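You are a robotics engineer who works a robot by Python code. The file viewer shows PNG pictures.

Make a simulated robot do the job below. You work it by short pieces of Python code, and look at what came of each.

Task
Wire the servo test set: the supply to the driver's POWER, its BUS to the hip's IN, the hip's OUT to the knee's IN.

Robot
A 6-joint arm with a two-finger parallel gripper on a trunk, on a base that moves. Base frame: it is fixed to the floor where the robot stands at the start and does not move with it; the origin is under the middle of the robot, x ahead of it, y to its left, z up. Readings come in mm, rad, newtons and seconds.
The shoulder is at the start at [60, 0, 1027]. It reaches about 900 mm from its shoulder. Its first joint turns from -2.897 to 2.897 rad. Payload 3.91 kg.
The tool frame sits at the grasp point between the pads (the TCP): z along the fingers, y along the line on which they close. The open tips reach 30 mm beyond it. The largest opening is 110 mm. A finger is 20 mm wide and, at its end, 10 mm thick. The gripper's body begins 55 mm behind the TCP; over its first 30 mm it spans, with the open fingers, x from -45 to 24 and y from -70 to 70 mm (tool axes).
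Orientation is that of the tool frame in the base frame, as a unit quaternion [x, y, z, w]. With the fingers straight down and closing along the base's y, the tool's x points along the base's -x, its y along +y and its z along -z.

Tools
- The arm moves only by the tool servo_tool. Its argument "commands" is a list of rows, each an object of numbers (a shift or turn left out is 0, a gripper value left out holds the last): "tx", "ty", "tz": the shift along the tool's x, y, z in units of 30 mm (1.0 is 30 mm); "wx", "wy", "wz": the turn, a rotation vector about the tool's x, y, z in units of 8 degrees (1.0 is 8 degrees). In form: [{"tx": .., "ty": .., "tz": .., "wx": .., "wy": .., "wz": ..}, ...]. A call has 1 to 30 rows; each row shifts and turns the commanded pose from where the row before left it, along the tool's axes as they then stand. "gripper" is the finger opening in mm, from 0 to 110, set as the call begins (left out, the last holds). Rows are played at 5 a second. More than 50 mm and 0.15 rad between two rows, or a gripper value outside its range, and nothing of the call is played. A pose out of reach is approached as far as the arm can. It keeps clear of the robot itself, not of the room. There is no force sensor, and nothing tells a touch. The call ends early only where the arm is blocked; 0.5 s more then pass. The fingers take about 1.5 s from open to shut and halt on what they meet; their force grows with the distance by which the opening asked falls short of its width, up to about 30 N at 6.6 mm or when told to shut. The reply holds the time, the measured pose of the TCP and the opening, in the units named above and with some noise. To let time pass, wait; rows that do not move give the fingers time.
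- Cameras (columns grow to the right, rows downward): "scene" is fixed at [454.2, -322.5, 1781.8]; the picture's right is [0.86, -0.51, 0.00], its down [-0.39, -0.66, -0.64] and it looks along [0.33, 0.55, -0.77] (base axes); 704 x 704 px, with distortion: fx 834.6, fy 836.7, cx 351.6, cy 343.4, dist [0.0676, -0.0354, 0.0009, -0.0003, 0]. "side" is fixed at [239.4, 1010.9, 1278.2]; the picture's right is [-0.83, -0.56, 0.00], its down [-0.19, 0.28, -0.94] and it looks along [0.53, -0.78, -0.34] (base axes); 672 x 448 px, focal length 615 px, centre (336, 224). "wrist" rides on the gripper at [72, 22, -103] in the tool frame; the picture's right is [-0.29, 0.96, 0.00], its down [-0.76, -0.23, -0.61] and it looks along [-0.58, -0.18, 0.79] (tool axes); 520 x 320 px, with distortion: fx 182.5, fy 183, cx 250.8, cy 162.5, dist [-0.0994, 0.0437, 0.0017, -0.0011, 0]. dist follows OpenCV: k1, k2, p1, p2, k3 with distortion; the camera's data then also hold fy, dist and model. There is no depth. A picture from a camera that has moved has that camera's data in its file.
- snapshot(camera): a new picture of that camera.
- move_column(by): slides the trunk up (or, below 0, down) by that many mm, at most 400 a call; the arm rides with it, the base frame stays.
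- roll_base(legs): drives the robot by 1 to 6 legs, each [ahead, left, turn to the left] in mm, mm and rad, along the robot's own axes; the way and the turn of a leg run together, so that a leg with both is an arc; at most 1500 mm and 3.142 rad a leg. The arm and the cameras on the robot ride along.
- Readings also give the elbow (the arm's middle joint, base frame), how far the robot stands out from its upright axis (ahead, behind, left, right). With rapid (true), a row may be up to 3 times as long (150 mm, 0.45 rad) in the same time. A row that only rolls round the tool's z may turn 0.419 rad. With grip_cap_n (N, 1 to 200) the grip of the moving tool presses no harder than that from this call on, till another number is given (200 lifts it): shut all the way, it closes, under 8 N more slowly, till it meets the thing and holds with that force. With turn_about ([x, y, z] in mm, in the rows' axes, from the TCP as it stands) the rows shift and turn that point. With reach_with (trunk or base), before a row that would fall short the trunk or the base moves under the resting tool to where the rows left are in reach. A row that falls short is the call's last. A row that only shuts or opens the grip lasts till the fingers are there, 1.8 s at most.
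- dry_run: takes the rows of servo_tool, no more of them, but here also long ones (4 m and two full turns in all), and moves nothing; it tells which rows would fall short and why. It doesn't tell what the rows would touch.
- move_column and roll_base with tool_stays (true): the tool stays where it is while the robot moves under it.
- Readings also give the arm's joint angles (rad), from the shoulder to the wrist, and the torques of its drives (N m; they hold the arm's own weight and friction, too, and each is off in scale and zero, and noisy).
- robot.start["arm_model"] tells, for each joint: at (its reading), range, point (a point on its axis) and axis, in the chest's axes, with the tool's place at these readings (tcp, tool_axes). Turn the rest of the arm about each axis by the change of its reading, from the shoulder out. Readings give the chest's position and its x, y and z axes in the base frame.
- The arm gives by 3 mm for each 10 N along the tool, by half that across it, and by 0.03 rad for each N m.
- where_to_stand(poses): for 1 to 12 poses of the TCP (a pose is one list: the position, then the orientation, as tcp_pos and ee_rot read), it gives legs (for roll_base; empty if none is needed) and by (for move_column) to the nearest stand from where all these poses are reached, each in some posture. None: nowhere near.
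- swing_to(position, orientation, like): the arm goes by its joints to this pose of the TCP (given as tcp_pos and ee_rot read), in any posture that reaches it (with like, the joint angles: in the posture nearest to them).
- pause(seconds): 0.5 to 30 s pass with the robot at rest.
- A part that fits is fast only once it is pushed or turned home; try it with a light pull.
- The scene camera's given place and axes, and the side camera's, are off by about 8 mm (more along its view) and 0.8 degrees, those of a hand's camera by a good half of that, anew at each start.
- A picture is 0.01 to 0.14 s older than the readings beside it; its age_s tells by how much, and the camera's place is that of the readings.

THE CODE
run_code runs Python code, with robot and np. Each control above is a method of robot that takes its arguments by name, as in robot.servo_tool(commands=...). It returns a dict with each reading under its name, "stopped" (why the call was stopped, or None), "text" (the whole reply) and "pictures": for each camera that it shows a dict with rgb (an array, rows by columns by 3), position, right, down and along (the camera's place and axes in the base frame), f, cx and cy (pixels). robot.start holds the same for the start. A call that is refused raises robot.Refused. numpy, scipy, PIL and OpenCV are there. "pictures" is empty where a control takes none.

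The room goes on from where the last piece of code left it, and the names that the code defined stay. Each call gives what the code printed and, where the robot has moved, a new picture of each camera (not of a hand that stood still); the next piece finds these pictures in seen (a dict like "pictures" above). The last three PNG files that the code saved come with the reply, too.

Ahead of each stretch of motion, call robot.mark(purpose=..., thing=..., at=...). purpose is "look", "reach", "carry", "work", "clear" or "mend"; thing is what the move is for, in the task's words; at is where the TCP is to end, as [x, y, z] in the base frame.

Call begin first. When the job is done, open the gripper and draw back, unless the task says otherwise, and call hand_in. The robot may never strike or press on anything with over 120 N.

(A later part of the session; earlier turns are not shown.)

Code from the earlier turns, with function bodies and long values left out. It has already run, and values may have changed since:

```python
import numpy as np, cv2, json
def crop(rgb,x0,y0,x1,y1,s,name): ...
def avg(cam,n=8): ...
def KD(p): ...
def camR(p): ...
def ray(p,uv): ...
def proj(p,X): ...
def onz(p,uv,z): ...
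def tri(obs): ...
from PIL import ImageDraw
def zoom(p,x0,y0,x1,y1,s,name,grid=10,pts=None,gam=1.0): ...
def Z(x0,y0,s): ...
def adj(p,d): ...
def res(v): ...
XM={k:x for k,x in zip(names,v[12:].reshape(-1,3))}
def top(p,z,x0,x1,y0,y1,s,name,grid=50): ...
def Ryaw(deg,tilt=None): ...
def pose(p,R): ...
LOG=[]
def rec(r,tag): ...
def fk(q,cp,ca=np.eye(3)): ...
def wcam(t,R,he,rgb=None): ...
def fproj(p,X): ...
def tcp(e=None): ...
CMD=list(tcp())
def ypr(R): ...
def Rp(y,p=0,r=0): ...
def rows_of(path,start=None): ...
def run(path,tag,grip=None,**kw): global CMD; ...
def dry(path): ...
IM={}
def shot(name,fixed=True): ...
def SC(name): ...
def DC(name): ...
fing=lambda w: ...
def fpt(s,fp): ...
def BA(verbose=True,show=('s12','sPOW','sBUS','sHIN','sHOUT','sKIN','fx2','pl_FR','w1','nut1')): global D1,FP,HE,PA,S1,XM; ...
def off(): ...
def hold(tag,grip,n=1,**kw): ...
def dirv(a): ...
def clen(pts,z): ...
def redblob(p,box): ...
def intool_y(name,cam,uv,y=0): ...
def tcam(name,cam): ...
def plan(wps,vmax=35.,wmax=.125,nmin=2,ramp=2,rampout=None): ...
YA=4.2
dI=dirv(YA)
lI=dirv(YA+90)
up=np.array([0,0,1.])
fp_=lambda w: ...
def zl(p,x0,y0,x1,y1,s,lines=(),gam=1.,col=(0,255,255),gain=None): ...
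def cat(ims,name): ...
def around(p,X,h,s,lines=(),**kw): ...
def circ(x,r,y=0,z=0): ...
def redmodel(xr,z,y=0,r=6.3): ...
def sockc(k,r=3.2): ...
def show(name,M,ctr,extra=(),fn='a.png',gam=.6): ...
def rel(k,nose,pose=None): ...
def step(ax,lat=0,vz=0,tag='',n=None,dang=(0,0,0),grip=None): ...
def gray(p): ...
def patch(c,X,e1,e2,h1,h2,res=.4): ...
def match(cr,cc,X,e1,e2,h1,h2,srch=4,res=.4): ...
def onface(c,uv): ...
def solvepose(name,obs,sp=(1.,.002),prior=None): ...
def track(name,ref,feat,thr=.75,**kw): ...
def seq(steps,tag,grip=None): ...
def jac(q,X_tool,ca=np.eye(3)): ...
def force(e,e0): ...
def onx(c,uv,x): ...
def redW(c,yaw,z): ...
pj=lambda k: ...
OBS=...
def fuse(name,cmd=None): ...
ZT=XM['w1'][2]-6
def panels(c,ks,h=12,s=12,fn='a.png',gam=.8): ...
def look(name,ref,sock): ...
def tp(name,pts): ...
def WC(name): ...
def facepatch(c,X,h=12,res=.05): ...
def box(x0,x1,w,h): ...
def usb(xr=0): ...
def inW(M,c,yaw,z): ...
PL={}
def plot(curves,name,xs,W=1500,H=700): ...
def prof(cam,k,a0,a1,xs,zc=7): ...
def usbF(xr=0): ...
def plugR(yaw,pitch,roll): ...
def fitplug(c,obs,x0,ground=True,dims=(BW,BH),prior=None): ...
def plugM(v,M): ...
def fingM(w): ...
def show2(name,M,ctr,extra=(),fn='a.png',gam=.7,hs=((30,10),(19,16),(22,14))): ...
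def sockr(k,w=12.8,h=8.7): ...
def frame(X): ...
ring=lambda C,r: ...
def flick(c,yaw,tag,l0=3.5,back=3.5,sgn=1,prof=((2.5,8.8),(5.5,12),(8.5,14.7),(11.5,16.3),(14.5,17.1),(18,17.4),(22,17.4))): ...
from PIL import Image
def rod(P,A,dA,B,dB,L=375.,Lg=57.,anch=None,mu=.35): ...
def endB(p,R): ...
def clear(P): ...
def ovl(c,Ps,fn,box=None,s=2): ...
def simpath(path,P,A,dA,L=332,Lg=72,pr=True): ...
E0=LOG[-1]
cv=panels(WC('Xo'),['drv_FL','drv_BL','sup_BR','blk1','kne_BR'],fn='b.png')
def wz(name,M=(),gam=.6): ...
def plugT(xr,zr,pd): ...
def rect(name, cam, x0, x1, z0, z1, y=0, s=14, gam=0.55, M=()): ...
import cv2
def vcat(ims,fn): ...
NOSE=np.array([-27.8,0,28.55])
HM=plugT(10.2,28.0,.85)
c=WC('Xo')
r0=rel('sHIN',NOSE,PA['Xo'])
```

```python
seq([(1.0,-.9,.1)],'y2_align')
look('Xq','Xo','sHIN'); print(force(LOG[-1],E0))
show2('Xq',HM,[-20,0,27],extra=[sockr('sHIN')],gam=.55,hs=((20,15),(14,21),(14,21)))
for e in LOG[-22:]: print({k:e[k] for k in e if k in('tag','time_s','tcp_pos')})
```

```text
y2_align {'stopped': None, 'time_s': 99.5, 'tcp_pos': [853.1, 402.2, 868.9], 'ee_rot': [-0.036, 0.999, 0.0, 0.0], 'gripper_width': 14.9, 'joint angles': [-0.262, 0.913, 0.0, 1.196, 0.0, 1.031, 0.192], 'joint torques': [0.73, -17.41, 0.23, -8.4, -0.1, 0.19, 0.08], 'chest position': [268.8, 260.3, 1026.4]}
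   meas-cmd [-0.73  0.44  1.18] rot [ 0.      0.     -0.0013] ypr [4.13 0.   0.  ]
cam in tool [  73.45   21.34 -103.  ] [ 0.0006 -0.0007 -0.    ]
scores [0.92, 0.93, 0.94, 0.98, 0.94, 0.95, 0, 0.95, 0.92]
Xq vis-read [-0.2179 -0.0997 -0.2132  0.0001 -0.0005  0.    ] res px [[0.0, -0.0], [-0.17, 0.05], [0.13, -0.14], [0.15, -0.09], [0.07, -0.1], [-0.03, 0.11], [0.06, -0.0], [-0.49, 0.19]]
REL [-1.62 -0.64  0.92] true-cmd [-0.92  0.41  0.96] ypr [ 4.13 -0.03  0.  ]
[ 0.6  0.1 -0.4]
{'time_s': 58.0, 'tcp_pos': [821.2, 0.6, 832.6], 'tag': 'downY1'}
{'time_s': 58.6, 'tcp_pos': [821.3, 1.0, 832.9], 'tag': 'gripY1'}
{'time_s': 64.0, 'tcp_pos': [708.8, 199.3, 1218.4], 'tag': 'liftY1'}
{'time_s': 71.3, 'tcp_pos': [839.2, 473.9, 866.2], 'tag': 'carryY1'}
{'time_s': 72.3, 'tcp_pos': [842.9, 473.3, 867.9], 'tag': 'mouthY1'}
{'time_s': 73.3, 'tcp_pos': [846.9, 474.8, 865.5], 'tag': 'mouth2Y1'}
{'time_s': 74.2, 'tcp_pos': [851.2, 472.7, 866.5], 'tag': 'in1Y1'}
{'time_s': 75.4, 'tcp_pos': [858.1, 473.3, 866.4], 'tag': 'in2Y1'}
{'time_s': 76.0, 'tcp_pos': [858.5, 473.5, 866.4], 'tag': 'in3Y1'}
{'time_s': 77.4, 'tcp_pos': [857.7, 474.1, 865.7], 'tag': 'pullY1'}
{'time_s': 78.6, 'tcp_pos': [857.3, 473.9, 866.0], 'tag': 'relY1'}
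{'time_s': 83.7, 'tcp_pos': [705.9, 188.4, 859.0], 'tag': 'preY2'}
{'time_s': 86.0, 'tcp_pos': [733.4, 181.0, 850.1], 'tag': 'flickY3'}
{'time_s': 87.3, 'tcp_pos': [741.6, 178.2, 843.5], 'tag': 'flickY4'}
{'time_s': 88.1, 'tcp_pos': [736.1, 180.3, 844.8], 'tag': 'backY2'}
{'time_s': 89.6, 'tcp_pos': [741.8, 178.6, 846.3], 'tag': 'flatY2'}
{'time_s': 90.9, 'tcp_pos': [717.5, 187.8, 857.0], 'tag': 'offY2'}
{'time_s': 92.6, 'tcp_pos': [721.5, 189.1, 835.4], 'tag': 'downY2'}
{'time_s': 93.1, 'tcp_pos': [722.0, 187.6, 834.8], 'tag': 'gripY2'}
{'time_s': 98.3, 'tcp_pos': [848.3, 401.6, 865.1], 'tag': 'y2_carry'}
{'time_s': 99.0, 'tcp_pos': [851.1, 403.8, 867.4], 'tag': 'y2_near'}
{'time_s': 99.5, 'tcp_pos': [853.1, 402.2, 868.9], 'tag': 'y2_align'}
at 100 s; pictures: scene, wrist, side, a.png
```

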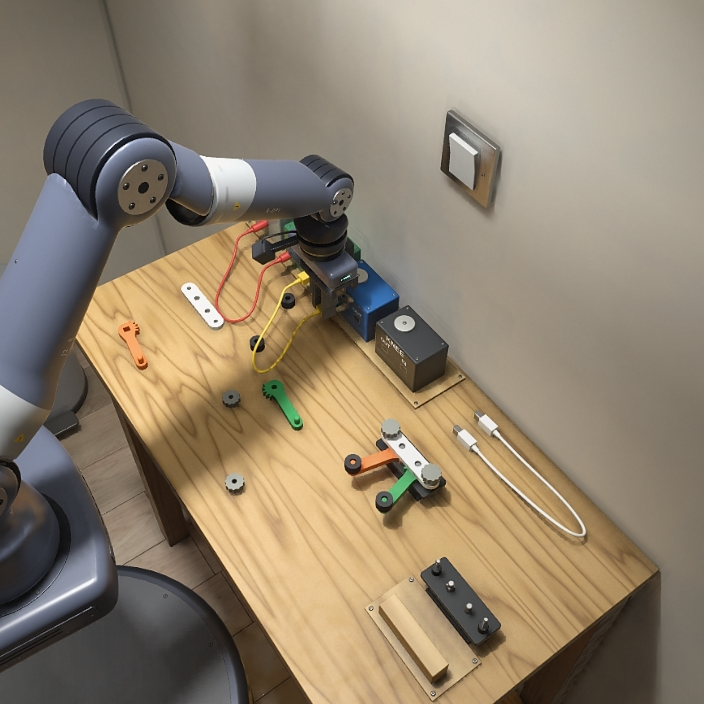

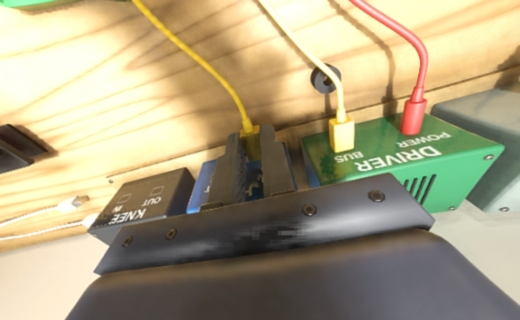

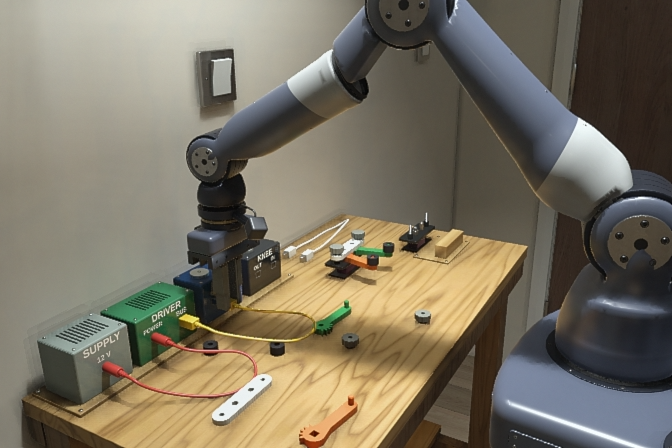

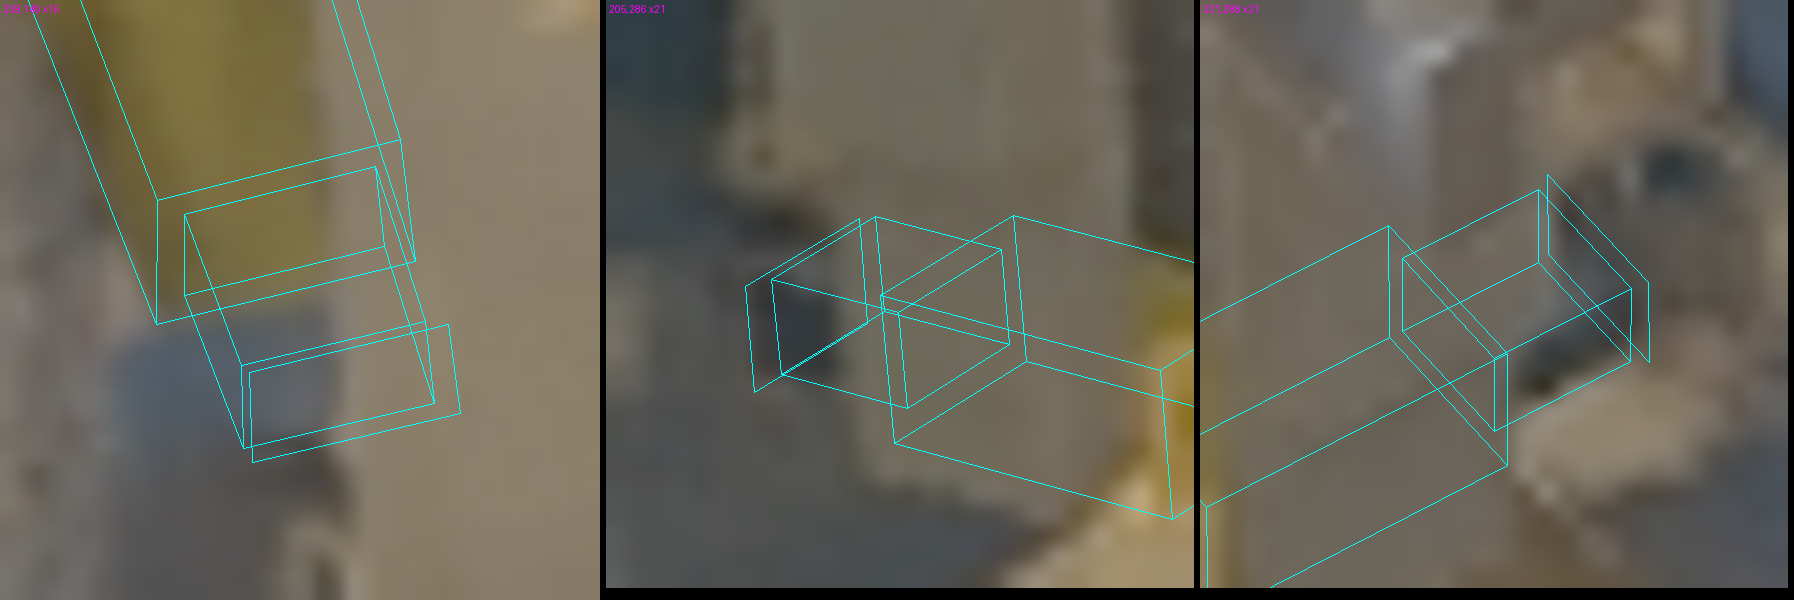

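```python
robot.mark(purpose='work',thing="bus lead's plug into the hip's IN",at=[float(x) for x in CMD[0]+13*dI])
seq([(.6,.65,-.5),(2.2,.65,-.5),(4.,.65,-.5),(5.7,.65,-.5)],'y2_in1')
look('Xr','Xo','sHIN'); print(force(LOG[-1],E0))
show2('Xr',HM,[-20,0,27],extra=[sockr('sHIN')],gam=.55,hs=((20,15),(14,21),(14,21)))
```

```text
y2_in1 {'stopped': None, 'time_s': 100.6, 'tcp_pos': [857.8, 404.3, 867.0], 'ee_rot': [-0.035, 0.999, -0.001, -0.003], 'gripper_width': 14.9, 'joint angles': [-0.262, 0.929, 0.0, 1.169, 0.0, 1.049, 0.195], 'joint torques': [-0.28, -18.41, 0.33, -11.15, -0.09, -1.15, 0.13], 'chest position': [268.4, 260.2, 1026.4]}
   meas-cmd [-1.66  1.47 -0.22] rot [-0.0022  0.0059 -0.0033] ypr [ 4.01  0.35 -0.1 ]
cam in tool [  73.89   20.19 -103.99] [-0.001   0.0003 -0.0013]
scores [0.94, 0.92, 0.96, 0.95, 0.95, 0, 0, 0.97, 0.88]
Xr vis-read [-1.0629 -0.785   0.8464 -0.0004 -0.0007  0.0005] res px [[0.0, -0.03], [-0.04, 0.1], [0.07, -0.04], [0.12, -0.06], [0.04, -0.07], [-0.04, -0.09], [-0.86, 0.41]]
REL [ 2.16  0.38 -0.09] true-cmd [-2.67  0.89  0.62] ypr [ 4.04  0.31 -0.13]
[ 6.1  2.2 -0.3]
at 101 s; pictures: scene, wrist, side, a.png
```

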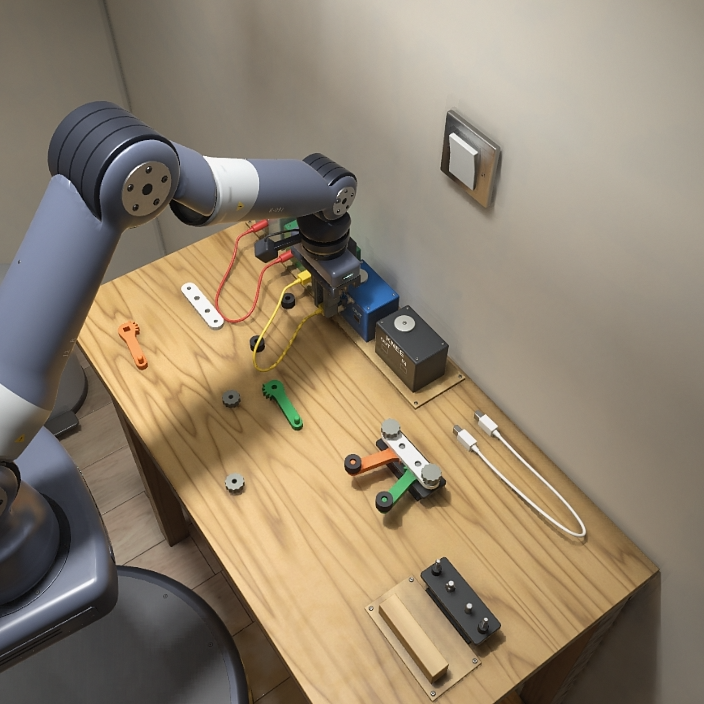

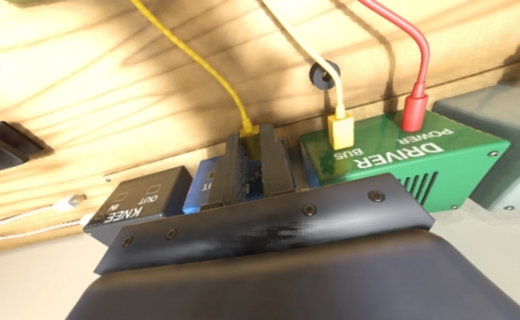

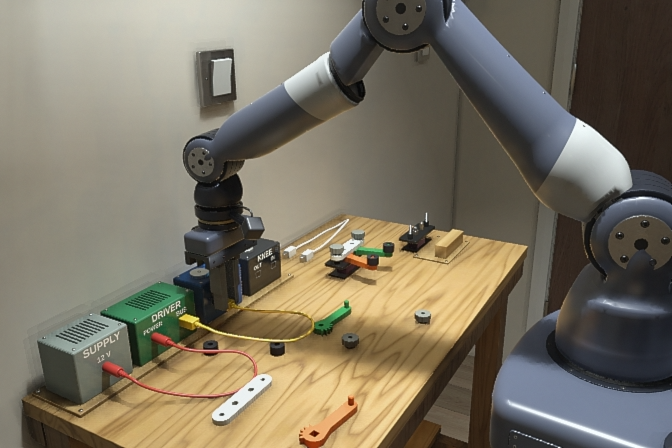

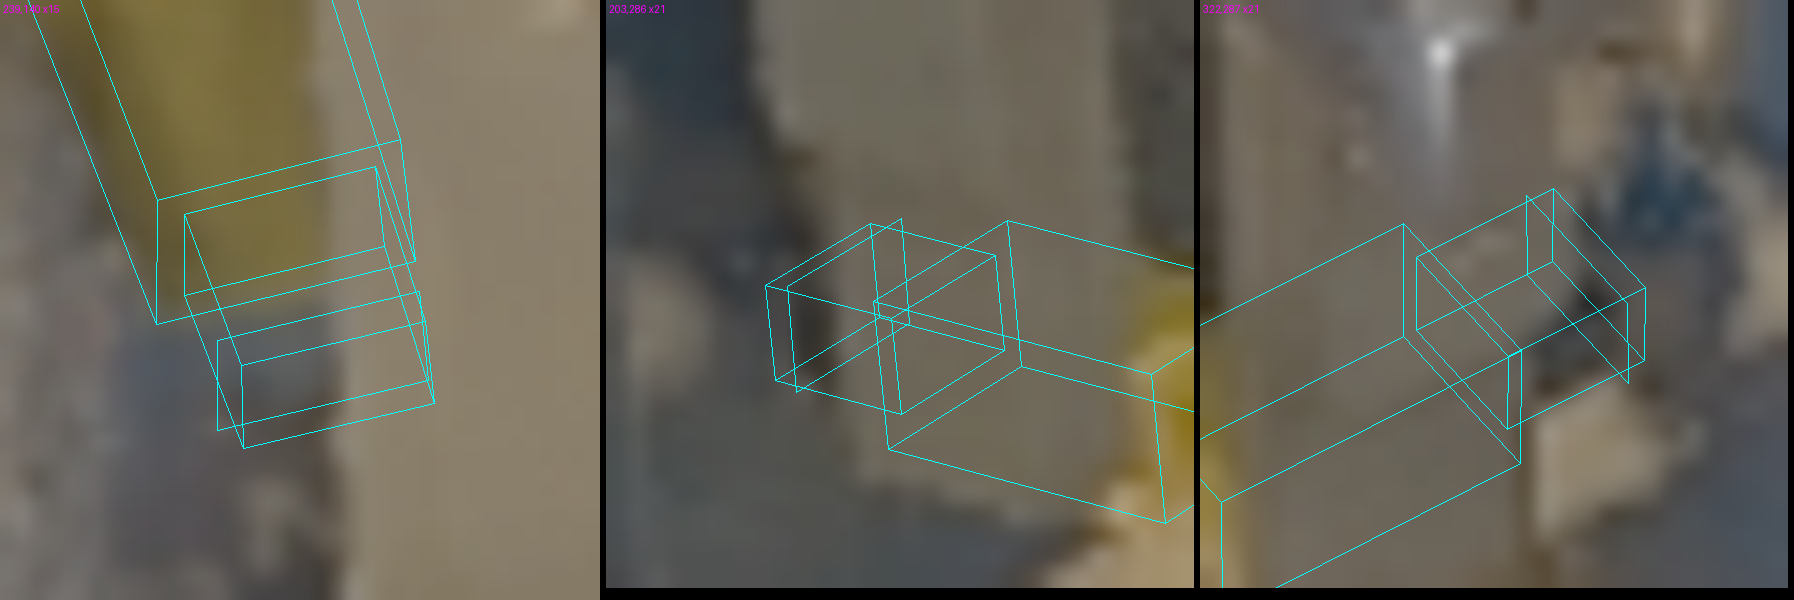

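```python
seq([(2.5,-.3,0),(5.5,-.3,0),(8.5,-.3,0),(11.5,-.3,0),(14,-.3,0)],'y2_in2')
look('Xs','Xo','sHIN'); print(force(LOG[-1],E0))
show2('Xs',HM,[-20,0,27],extra=[sockr('sHIN')],gam=.55,hs=((30,10),(14,21),(14,21)))
```

```text
y2_in2 {'stopped': None, 'time_s': 101.9, 'tcp_pos': [865.3, 404.5, 868.2], 'ee_rot': [-0.036, 0.999, 0.0, -0.008], 'gripper_width': 14.9, 'joint angles': [-0.257, 0.958, 0.0, 1.112, 0.002, 1.089, 0.187], 'joint torques': [3.17, -18.69, 0.42, -16.1, -0.43, -4.75, 0.09], 'chest position': [266.1, 260.8, 1026.2]}
   meas-cmd [-8.15  0.95  0.98] rot [-0.0006  0.016  -0.0013] ypr [4.13 0.92 0.03]
cam in tool [  71.94   20.87 -102.75] [ 0.0005  0.002  -0.0004]
scores [0.93, 0.92, 0.96, 0.97, 0.94, 0, 0, 0.96, 0.67]
Xs vis-read [ 0.6515 -0.5835 -0.0624 -0.0027 -0.      0.0006] res px [[-0.02, 0.09], [0.02, 0.03], [-0.01, -0.03], [-0.01, -0.0], [0.08, -0.05], [-0.08, 0.0]]
REL [11.07  0.17 -0.09] true-cmd [-7.45  0.91  0.91] ypr [ 4.16  0.93 -0.12]
[22.4  1.  -5.1]
at 102 s; pictures: scene, wrist, side, a.png
```

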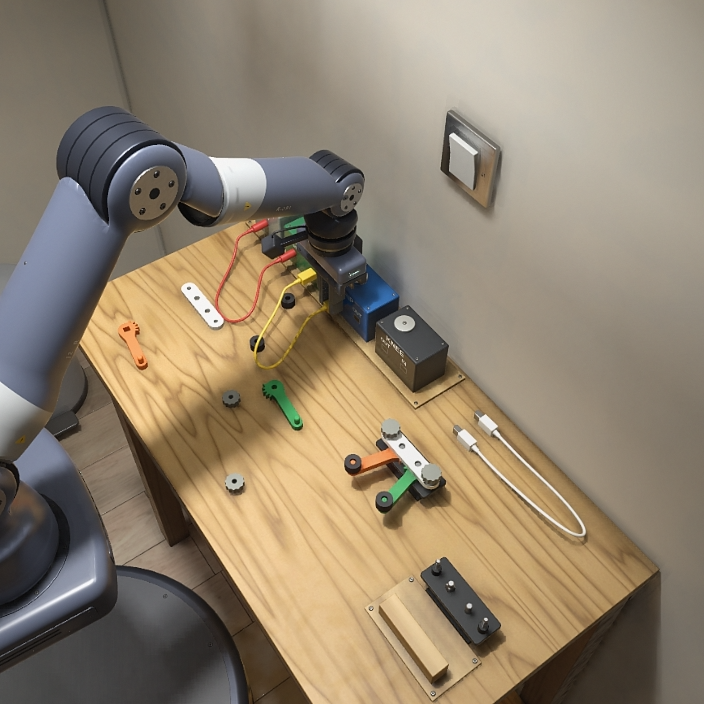

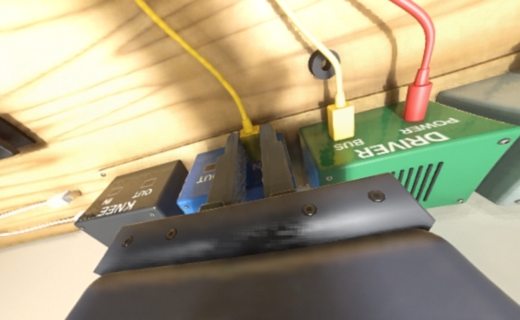

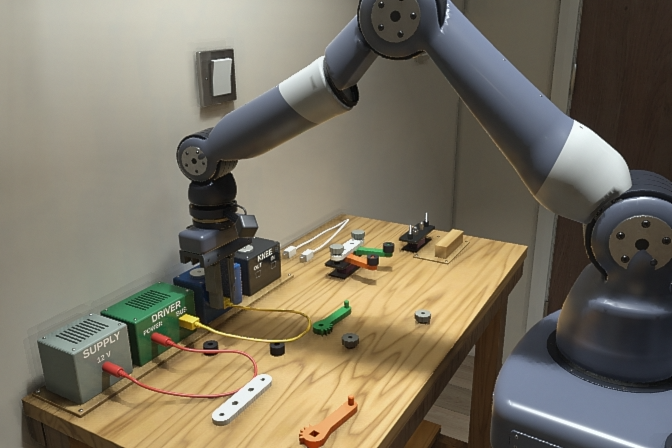

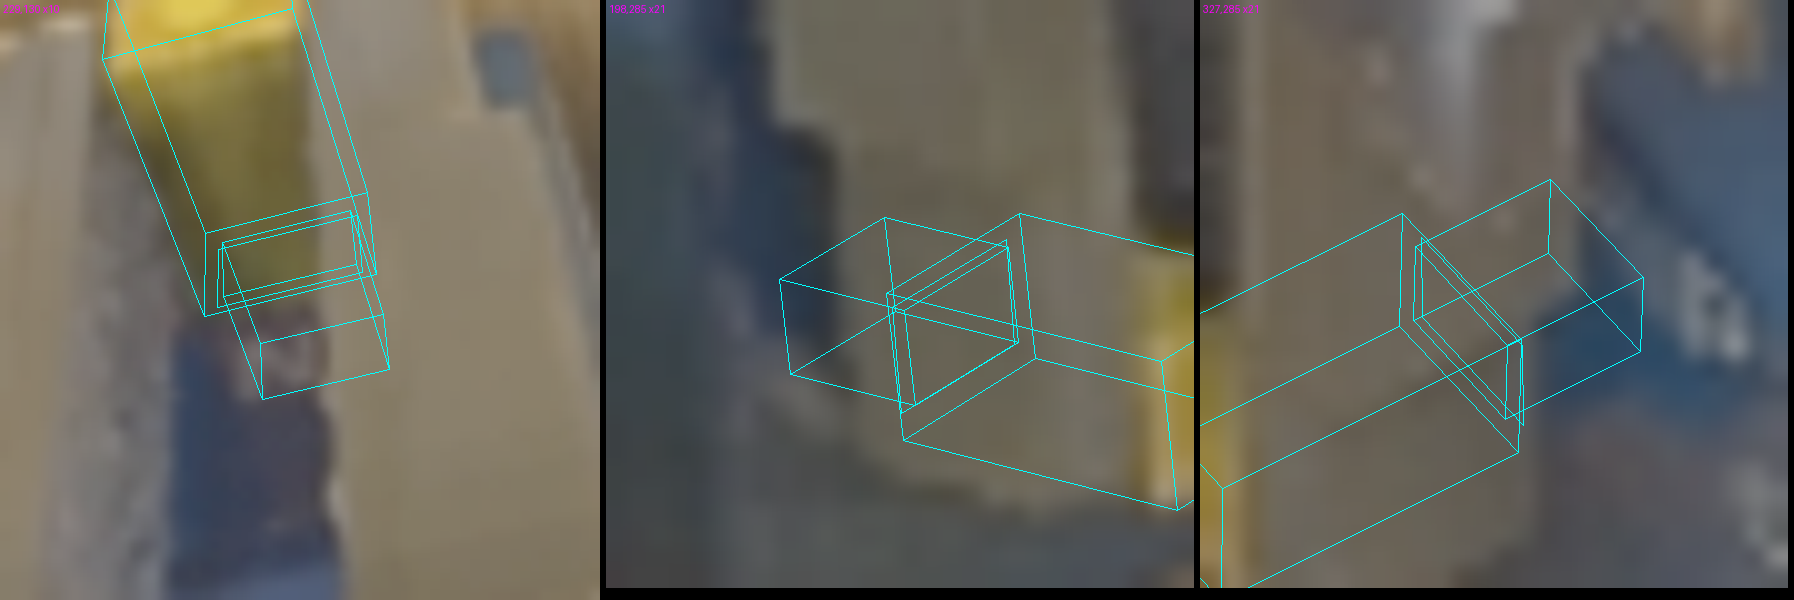

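```python
robot.mark(purpose='work',thing="bus plug in the hip's IN: press home and light pull",at=[float(x) for x in CMD[0]-8.6*dI])
seq([(1.5,0,0),(1.5,0,0),(-3,0,0),(-7,0,0),(-8.7,0,0)],'y2_pull')
look('Xt','Xo','sHIN'); print(force(LOG[-1],E0))
show2('Xt',HM,[-10,0,27],extra=[sockr('sHIN')],gam=.55,hs=((30,10),(19,16),(22,14)))
```

```text
y2_pull {'stopped': None, 'time_s': 103.1, 'tcp_pos': [864.8, 404.3, 867.8], 'ee_rot': [-0.036, 0.999, 0.0, 0.001], 'gripper_width': 14.9, 'joint angles': [-0.258, 0.941, 0.0, 1.143, 0.0, 1.052, 0.188], 'joint torques': [-0.43, -18.72, 0.1, -6.04, -0.06, 1.31, 0.16], 'chest position': [269.3, 260.2, 1026.5]}
   meas-cmd [0.03 1.39 0.58] rot [ 0.0001 -0.002  -0.0013] ypr [ 4.13 -0.11 -0.  ]
cam in tool [  72.22   18.95 -104.05] [-0.0013 -0.0008 -0.0014]
scores [0.9, 0.91, 0.97, 0.98, 0.93, 0, 0, 0.97, 0.7]
Xt vis-read [ 0.6508 -0.4842 -0.113   0.0005 -0.0002  0.0007] res px [[-0.03, 0.07], [-0.0, -0.03], [-0.03, 0.01], [0.01, -0.01], [-0.01, -0.02], [0.06, 0.01]]
REL [11.09  0.18 -0.03] true-cmd [0.74 0.85 0.46] ypr [ 4.17 -0.13  0.03]
[-5.1  0.4  2.6]
at 103 s; pictures: scene, wrist, side, a.png
```

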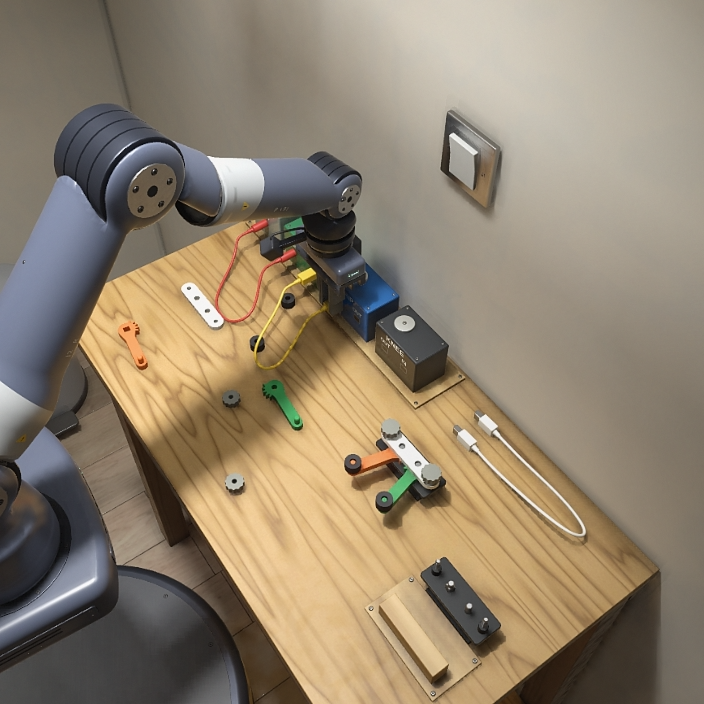

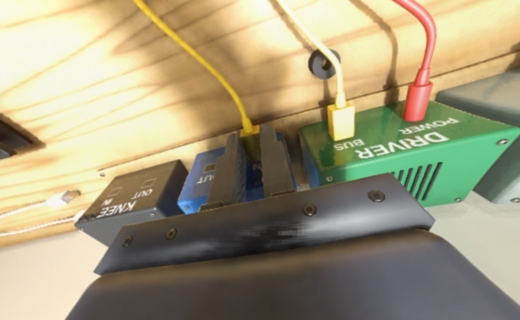

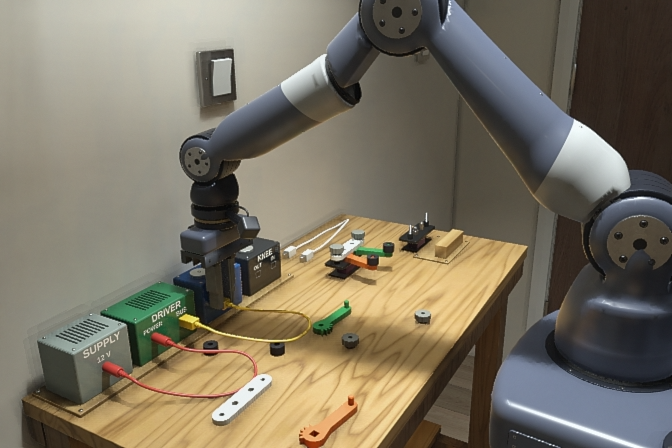

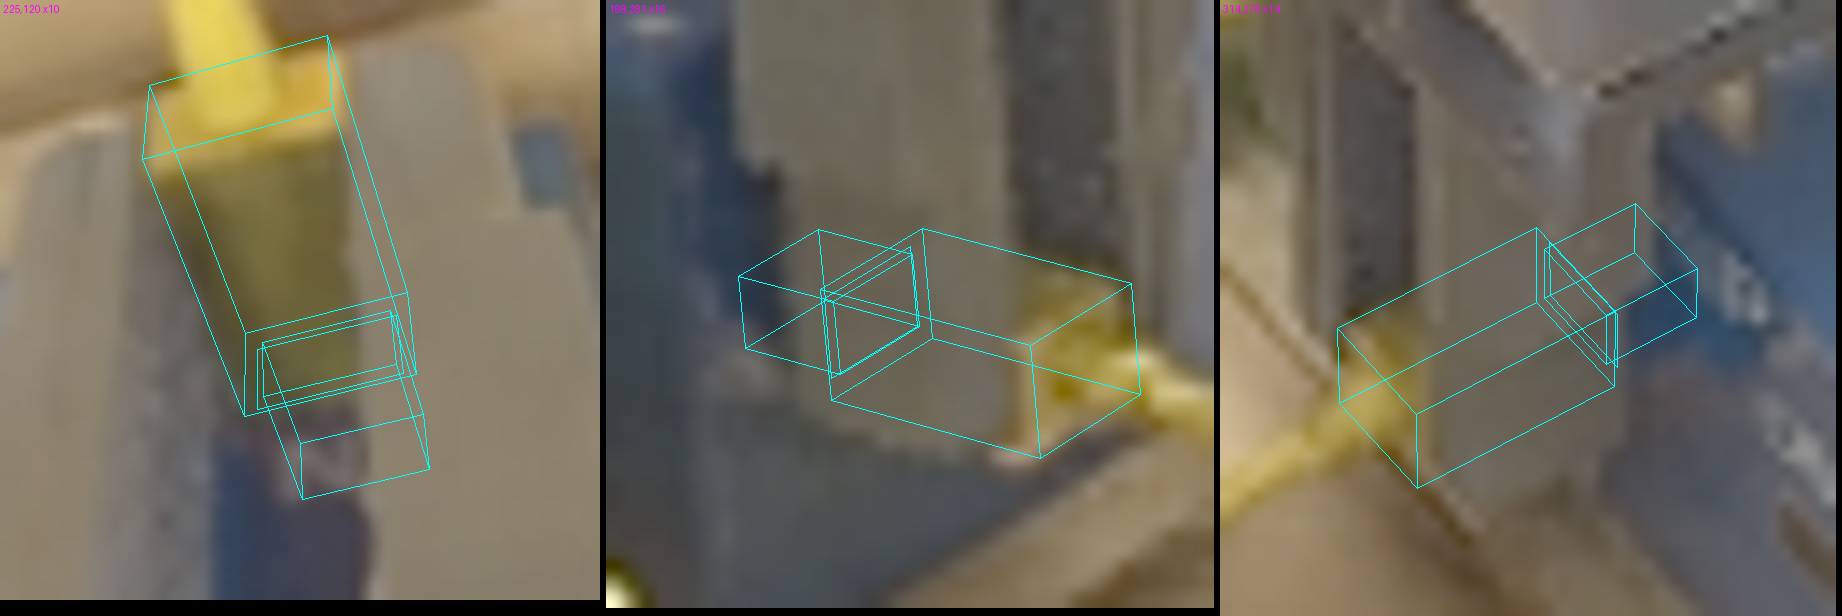

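```python
for e in LOG: 
    if 45<e['time_s']<60: print(e['tag'],e['time_s'],e['tcp_pos'],e['gripper_width'])
print(PL)
zoom(SC('Xt'),335,395,520,525,8,'a.png')
zoom(DC('Xt'),270,215,400,290,11,'b.png')
```

```text
in2R2 45.2 [850.6, 529.5, 863.8] 11.7
in3R2 46.4 [857.3, 531.3, 865.2] 11.7
pullR2 47.2 [856.8, 531.8, 864.7] 11.7
relR2 48.0 [852.1, 530.4, 863.7] 22.2
preY1 52.3 [840.5, 11.5, 859.1] 22.2
flickY 54.5 [824.4, 8.1, 846.1] 22.2
flickY2 55.7 [814.8, 6.6, 848.3] 22.2
downY1 58.0 [821.2, 0.6, 832.6] 22.2
gripY1 58.6 [821.3, 1.0, 832.9] 15.0
{'W1': (array([954.30683988, 122.71013945, 815.24130384]), np.float64(96.18041841576262)), 'W2': (array([914.6051901 , 118.03075637, 815.24130384]), np.float64(96.56183713463183)), 'Y1': (array([883.23326576,  20.90732407, 815.24130384]), np.float64(99.01198173990282)), 'Y2': (array([844.1931981 ,  13.34809761, 815.24130384]), np.float64(99.40871568986616))}
at 103 s; pictures: a.png, b.png
```

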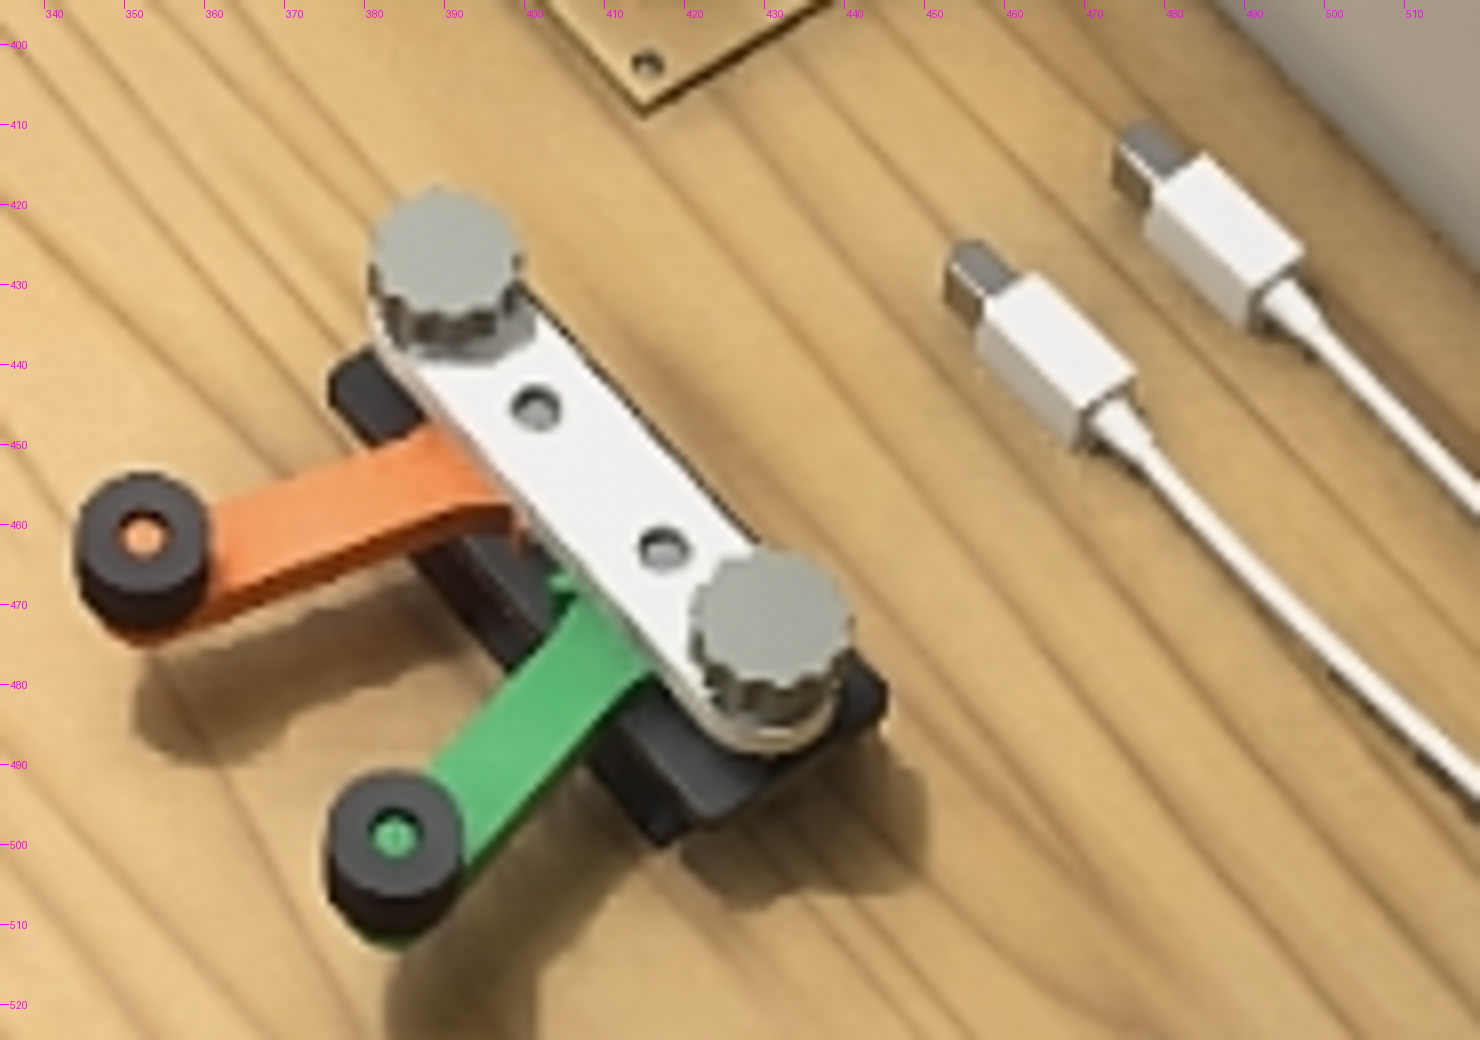

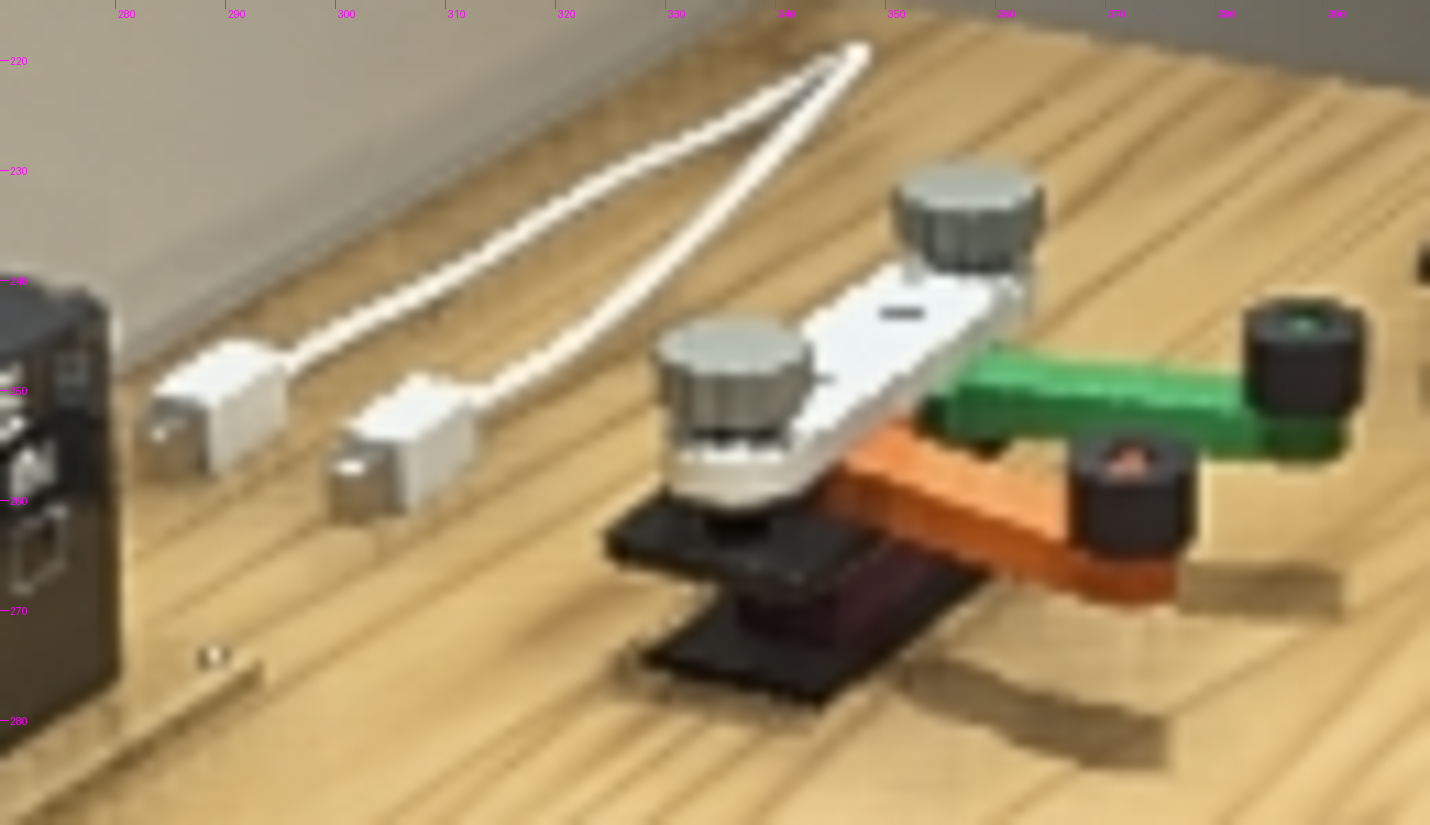

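```python
zs=Z(335,395,8); zd=Z(270,215,11); S=SC('Xt'); D=DC('Xt')
for n,a,b in[('knobN',(445,252),(735,345)),('knobS',(772,617),(968,188)),('rollO',(143,533),(1130,455)),('rollG',(395,832),(1303,320)),('plateNW',(332,385),(805,583))]:
    print(n,tri([(S,zs(*a)),(D,zd(*b))]))
for n,b in[('baseNE',(640,662)),('baseNW',(822,705))]: print(n,onz(D,zd(*b),ZT+1).round(0))
print('topNE',onz(D,zd(606,540),828).round(0),'topSE',onz(S,zs(888,695),828).round(0),'topSW',onz(S,zs(705,820),828).round(0),'baseSW',onz(S,zs(662,848),802).round(0))
print('loop',tri([(S,(584,537)),(D,zd(858,48))]))
for k in('W1','W2'):
    c,y=PL[k]; 
Ms=[inW(usb(13),PL[k][0],PL[k][1],ZT+7.5) for k in('W1','W2')]
cat([zl(S,445,400,510,460,12,Ms[0]+Ms[1]),zl(D,275,235,325,270,16,Ms[0]+Ms[1])],'a.png')
```

```text
knobN (array([815.54102832, 162.09243525, 862.7499271 ]), [0.1, 0.1])
knobS (array([822.96988698,  78.48129678, 862.2202955 ]), [0.2, 0.2])
rollO (array([748.80648608, 147.43860616, 853.10147355]), [0.4, 0.4])
rollG (array([754.51474982,  81.37598071, 853.18517571]), [0.3, 0.3])
plateNW (array([798.40584384, 168.33672345, 827.02094011]), [0.4, 0.4])
baseNE [835. 164. 802.]
baseNW [800. 161. 802.]
topNE [834. 174. 828.] topSE [844.  72. 828.] topSW [806.  68. 828.] baseSW [807.  79. 802.]
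loop (array([948.96593607, -77.4399021 , 819.17139507]), [1.6, 1.6])
at 103 s; pictures: a.png
```

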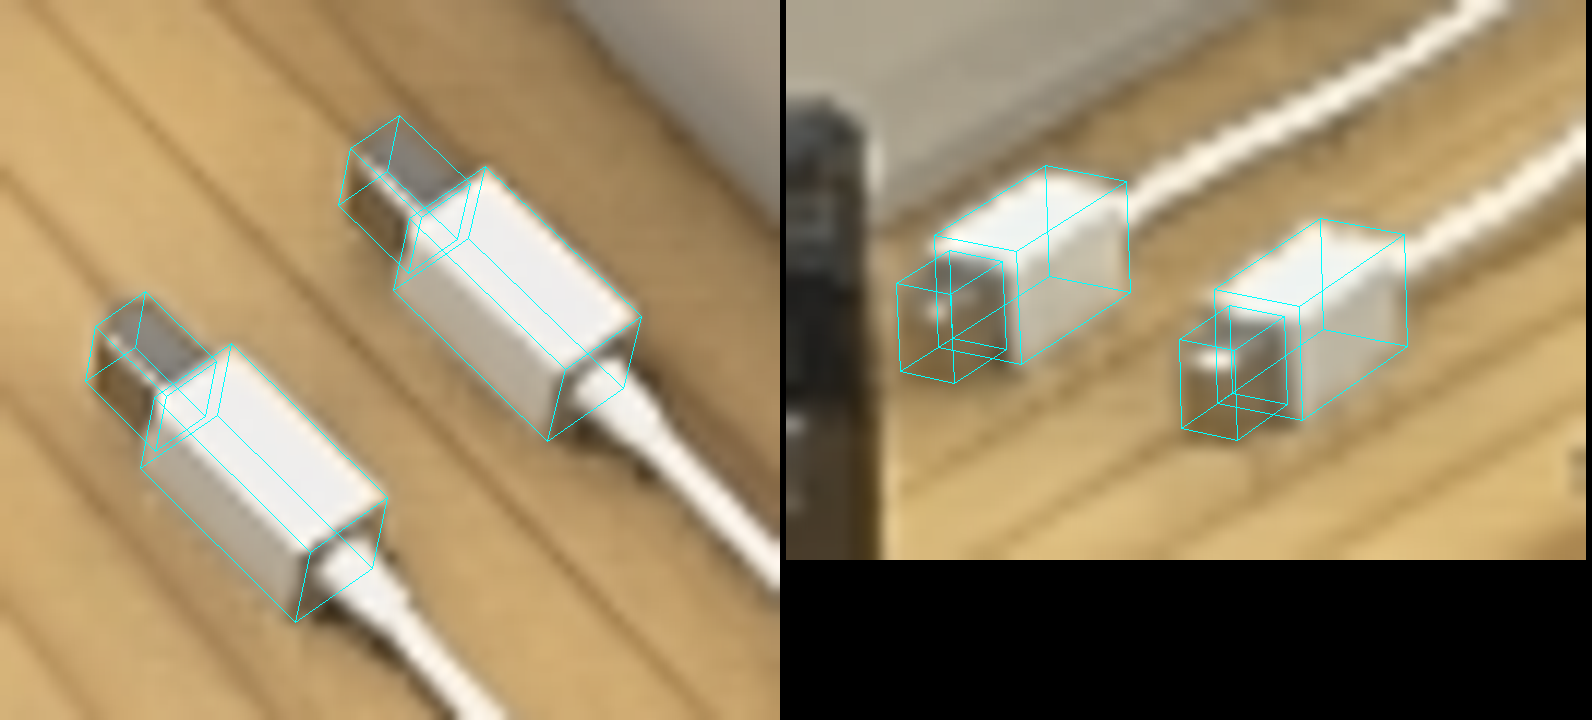

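```python
c2,y2=PL['W2']
preW=np.r_[c2[:2],859]-3.5*dirv(y2)+2*dirv(y2+90)
p=CMD[0].copy()
path=plan([(p+[-1,0,24],YA),((866,372,926),14),((888,225,928),66),(preW+[-1.5,8,30],y2-1.5),(preW,y2)],vmax=42,wmax=.14,rampout=3)
dry(path)
robot.mark(purpose='clear',thing="bus plug in the hip's IN",at=[float(x) for x in p+[-1,0,24]])
hold('relY2',23)
robot.mark(purpose='reach',thing="second bus lead's plug",at=[float(x) for x in preW])
r=run(path,'preW2'); shot('Ya'); fuse('Ya',CMD)
Ms=[inW(usb(13),PL[k][0],PL[k][1],ZT+7.5) for k in('W1','W2')]
zl(WC('Ya'),190,70,360,200,8,Ms[0]+Ms[1]+[tp('Ya',m) for m in fingM(23)]).save('a.png')
```

```text
16 every row is in reach
relY2 {'stopped': None, 'time_s': 103.7, 'tcp_pos': [864.1, 404.2, 867.6], 'ee_rot': [-0.036, 0.999, 0.0, 0.001], 'gripper_width': 23.0, 'joint angles': [-0.26, 0.937, 0.0, 1.152, 0.0, 1.049, 0.19], 'joint torques': [1.03, -18.57, -0.1, -8.4, -0.09, 0.25, 0.1], 'chest position': [268.0, 260.7, 1026.5]}
   meas-cmd [-0.67  1.29  0.38] ypr [ 4.13 -0.11 -0.  ]
preW2 {'stopped': None, 'time_s': 107.5, 'tcp_pos': [911.9, 115.0, 859.2], 'ee_rot': [0.745, -0.667, -0.001, 0.001], 'gripper_width': 23.0, 'joint angles': [0.246, 1.073, 0.0, 0.908, 0.0, 1.161, -1.923], 'joint torques': [0.62, -20.45, 0.34, -8.21, -0.15, 0.11, 0.11], 'chest position': [269.7, 260.2, 1025.5]}
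   meas-cmd [-1.12  0.67  0.2 ] rot [-0.0002  0.0028 -0.0042] ypr [96.32 -0.01  0.16]
cam in tool [  72.83   22.96 -104.85] [ 0.0012  0.0019 -0.0012]
at 107 s; pictures: scene, wrist, side, a.png
```

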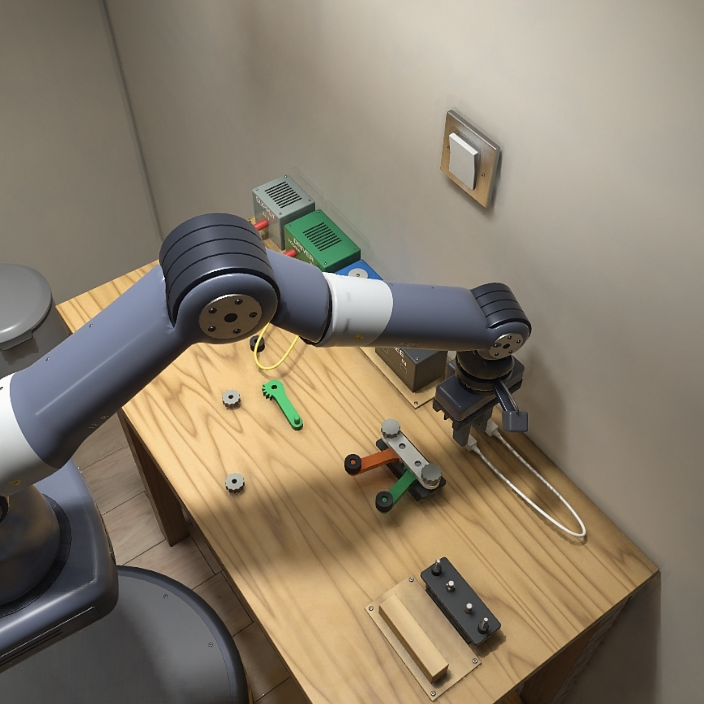

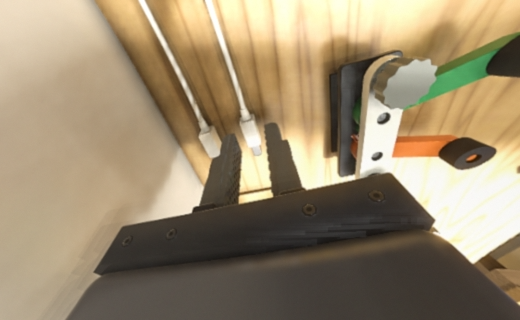

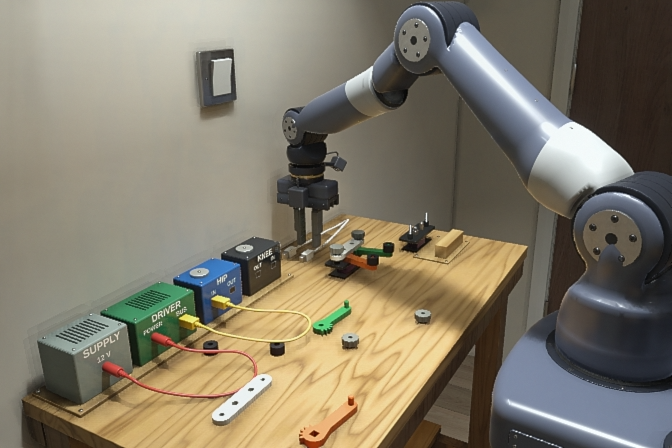

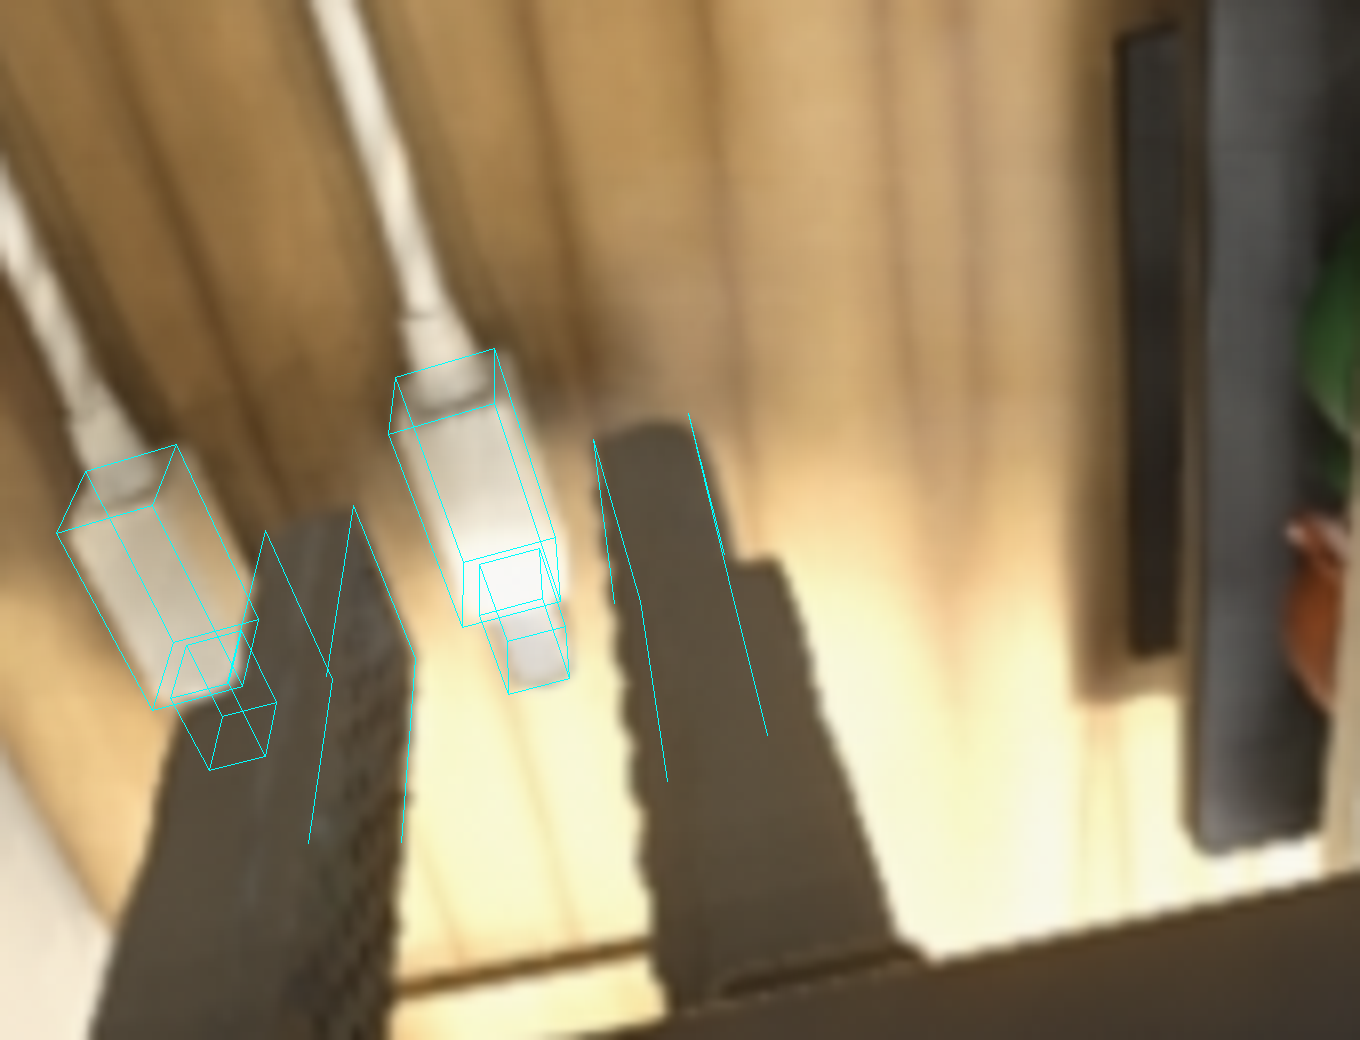

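```python
c2=c2+.5*dirv(y2+90)
r=flick(c2,y2,('flickW2',"second bus lead's plug: tip it flat"),l0=3.9); shot('Yb'); fuse('Yb',CMD)
zl(WC('Yb'),170,50,340,200,7,[tp('Yb',m) for m in fingM(23)]).save('a.png')
cat([zl(SC('Yb'),430,390,530,480,8),zl(DC('Yb'),275,215,355,275,12)],'b.png')
```

```text
flickW2 {'stopped': None, 'time_s': 109.8, 'tcp_pos': [888.0, 112.4, 849.8], 'ee_rot': [0.745, -0.667, -0.001, 0.001], 'gripper_width': 23.0, 'joint angles': [0.26, 1.03, 0.0, 1.03, 0.0, 1.082, -1.937], 'joint torques': [0.95, -19.48, 0.55, -8.0, -0.14, 0.1, 0.1], 'chest position': [269.6, 260.1, 1025.5]}
   meas-cmd [-0.78  0.86  1.46] rot [-0.0002  0.0028 -0.0042] ypr [96.32 -0.01  0.16]
cam in tool [  73.35   22.81 -102.15] [ 0.0005 -0.0007  0.0006]
at 110 s; pictures: scene, wrist, side, a.png, b.png
```

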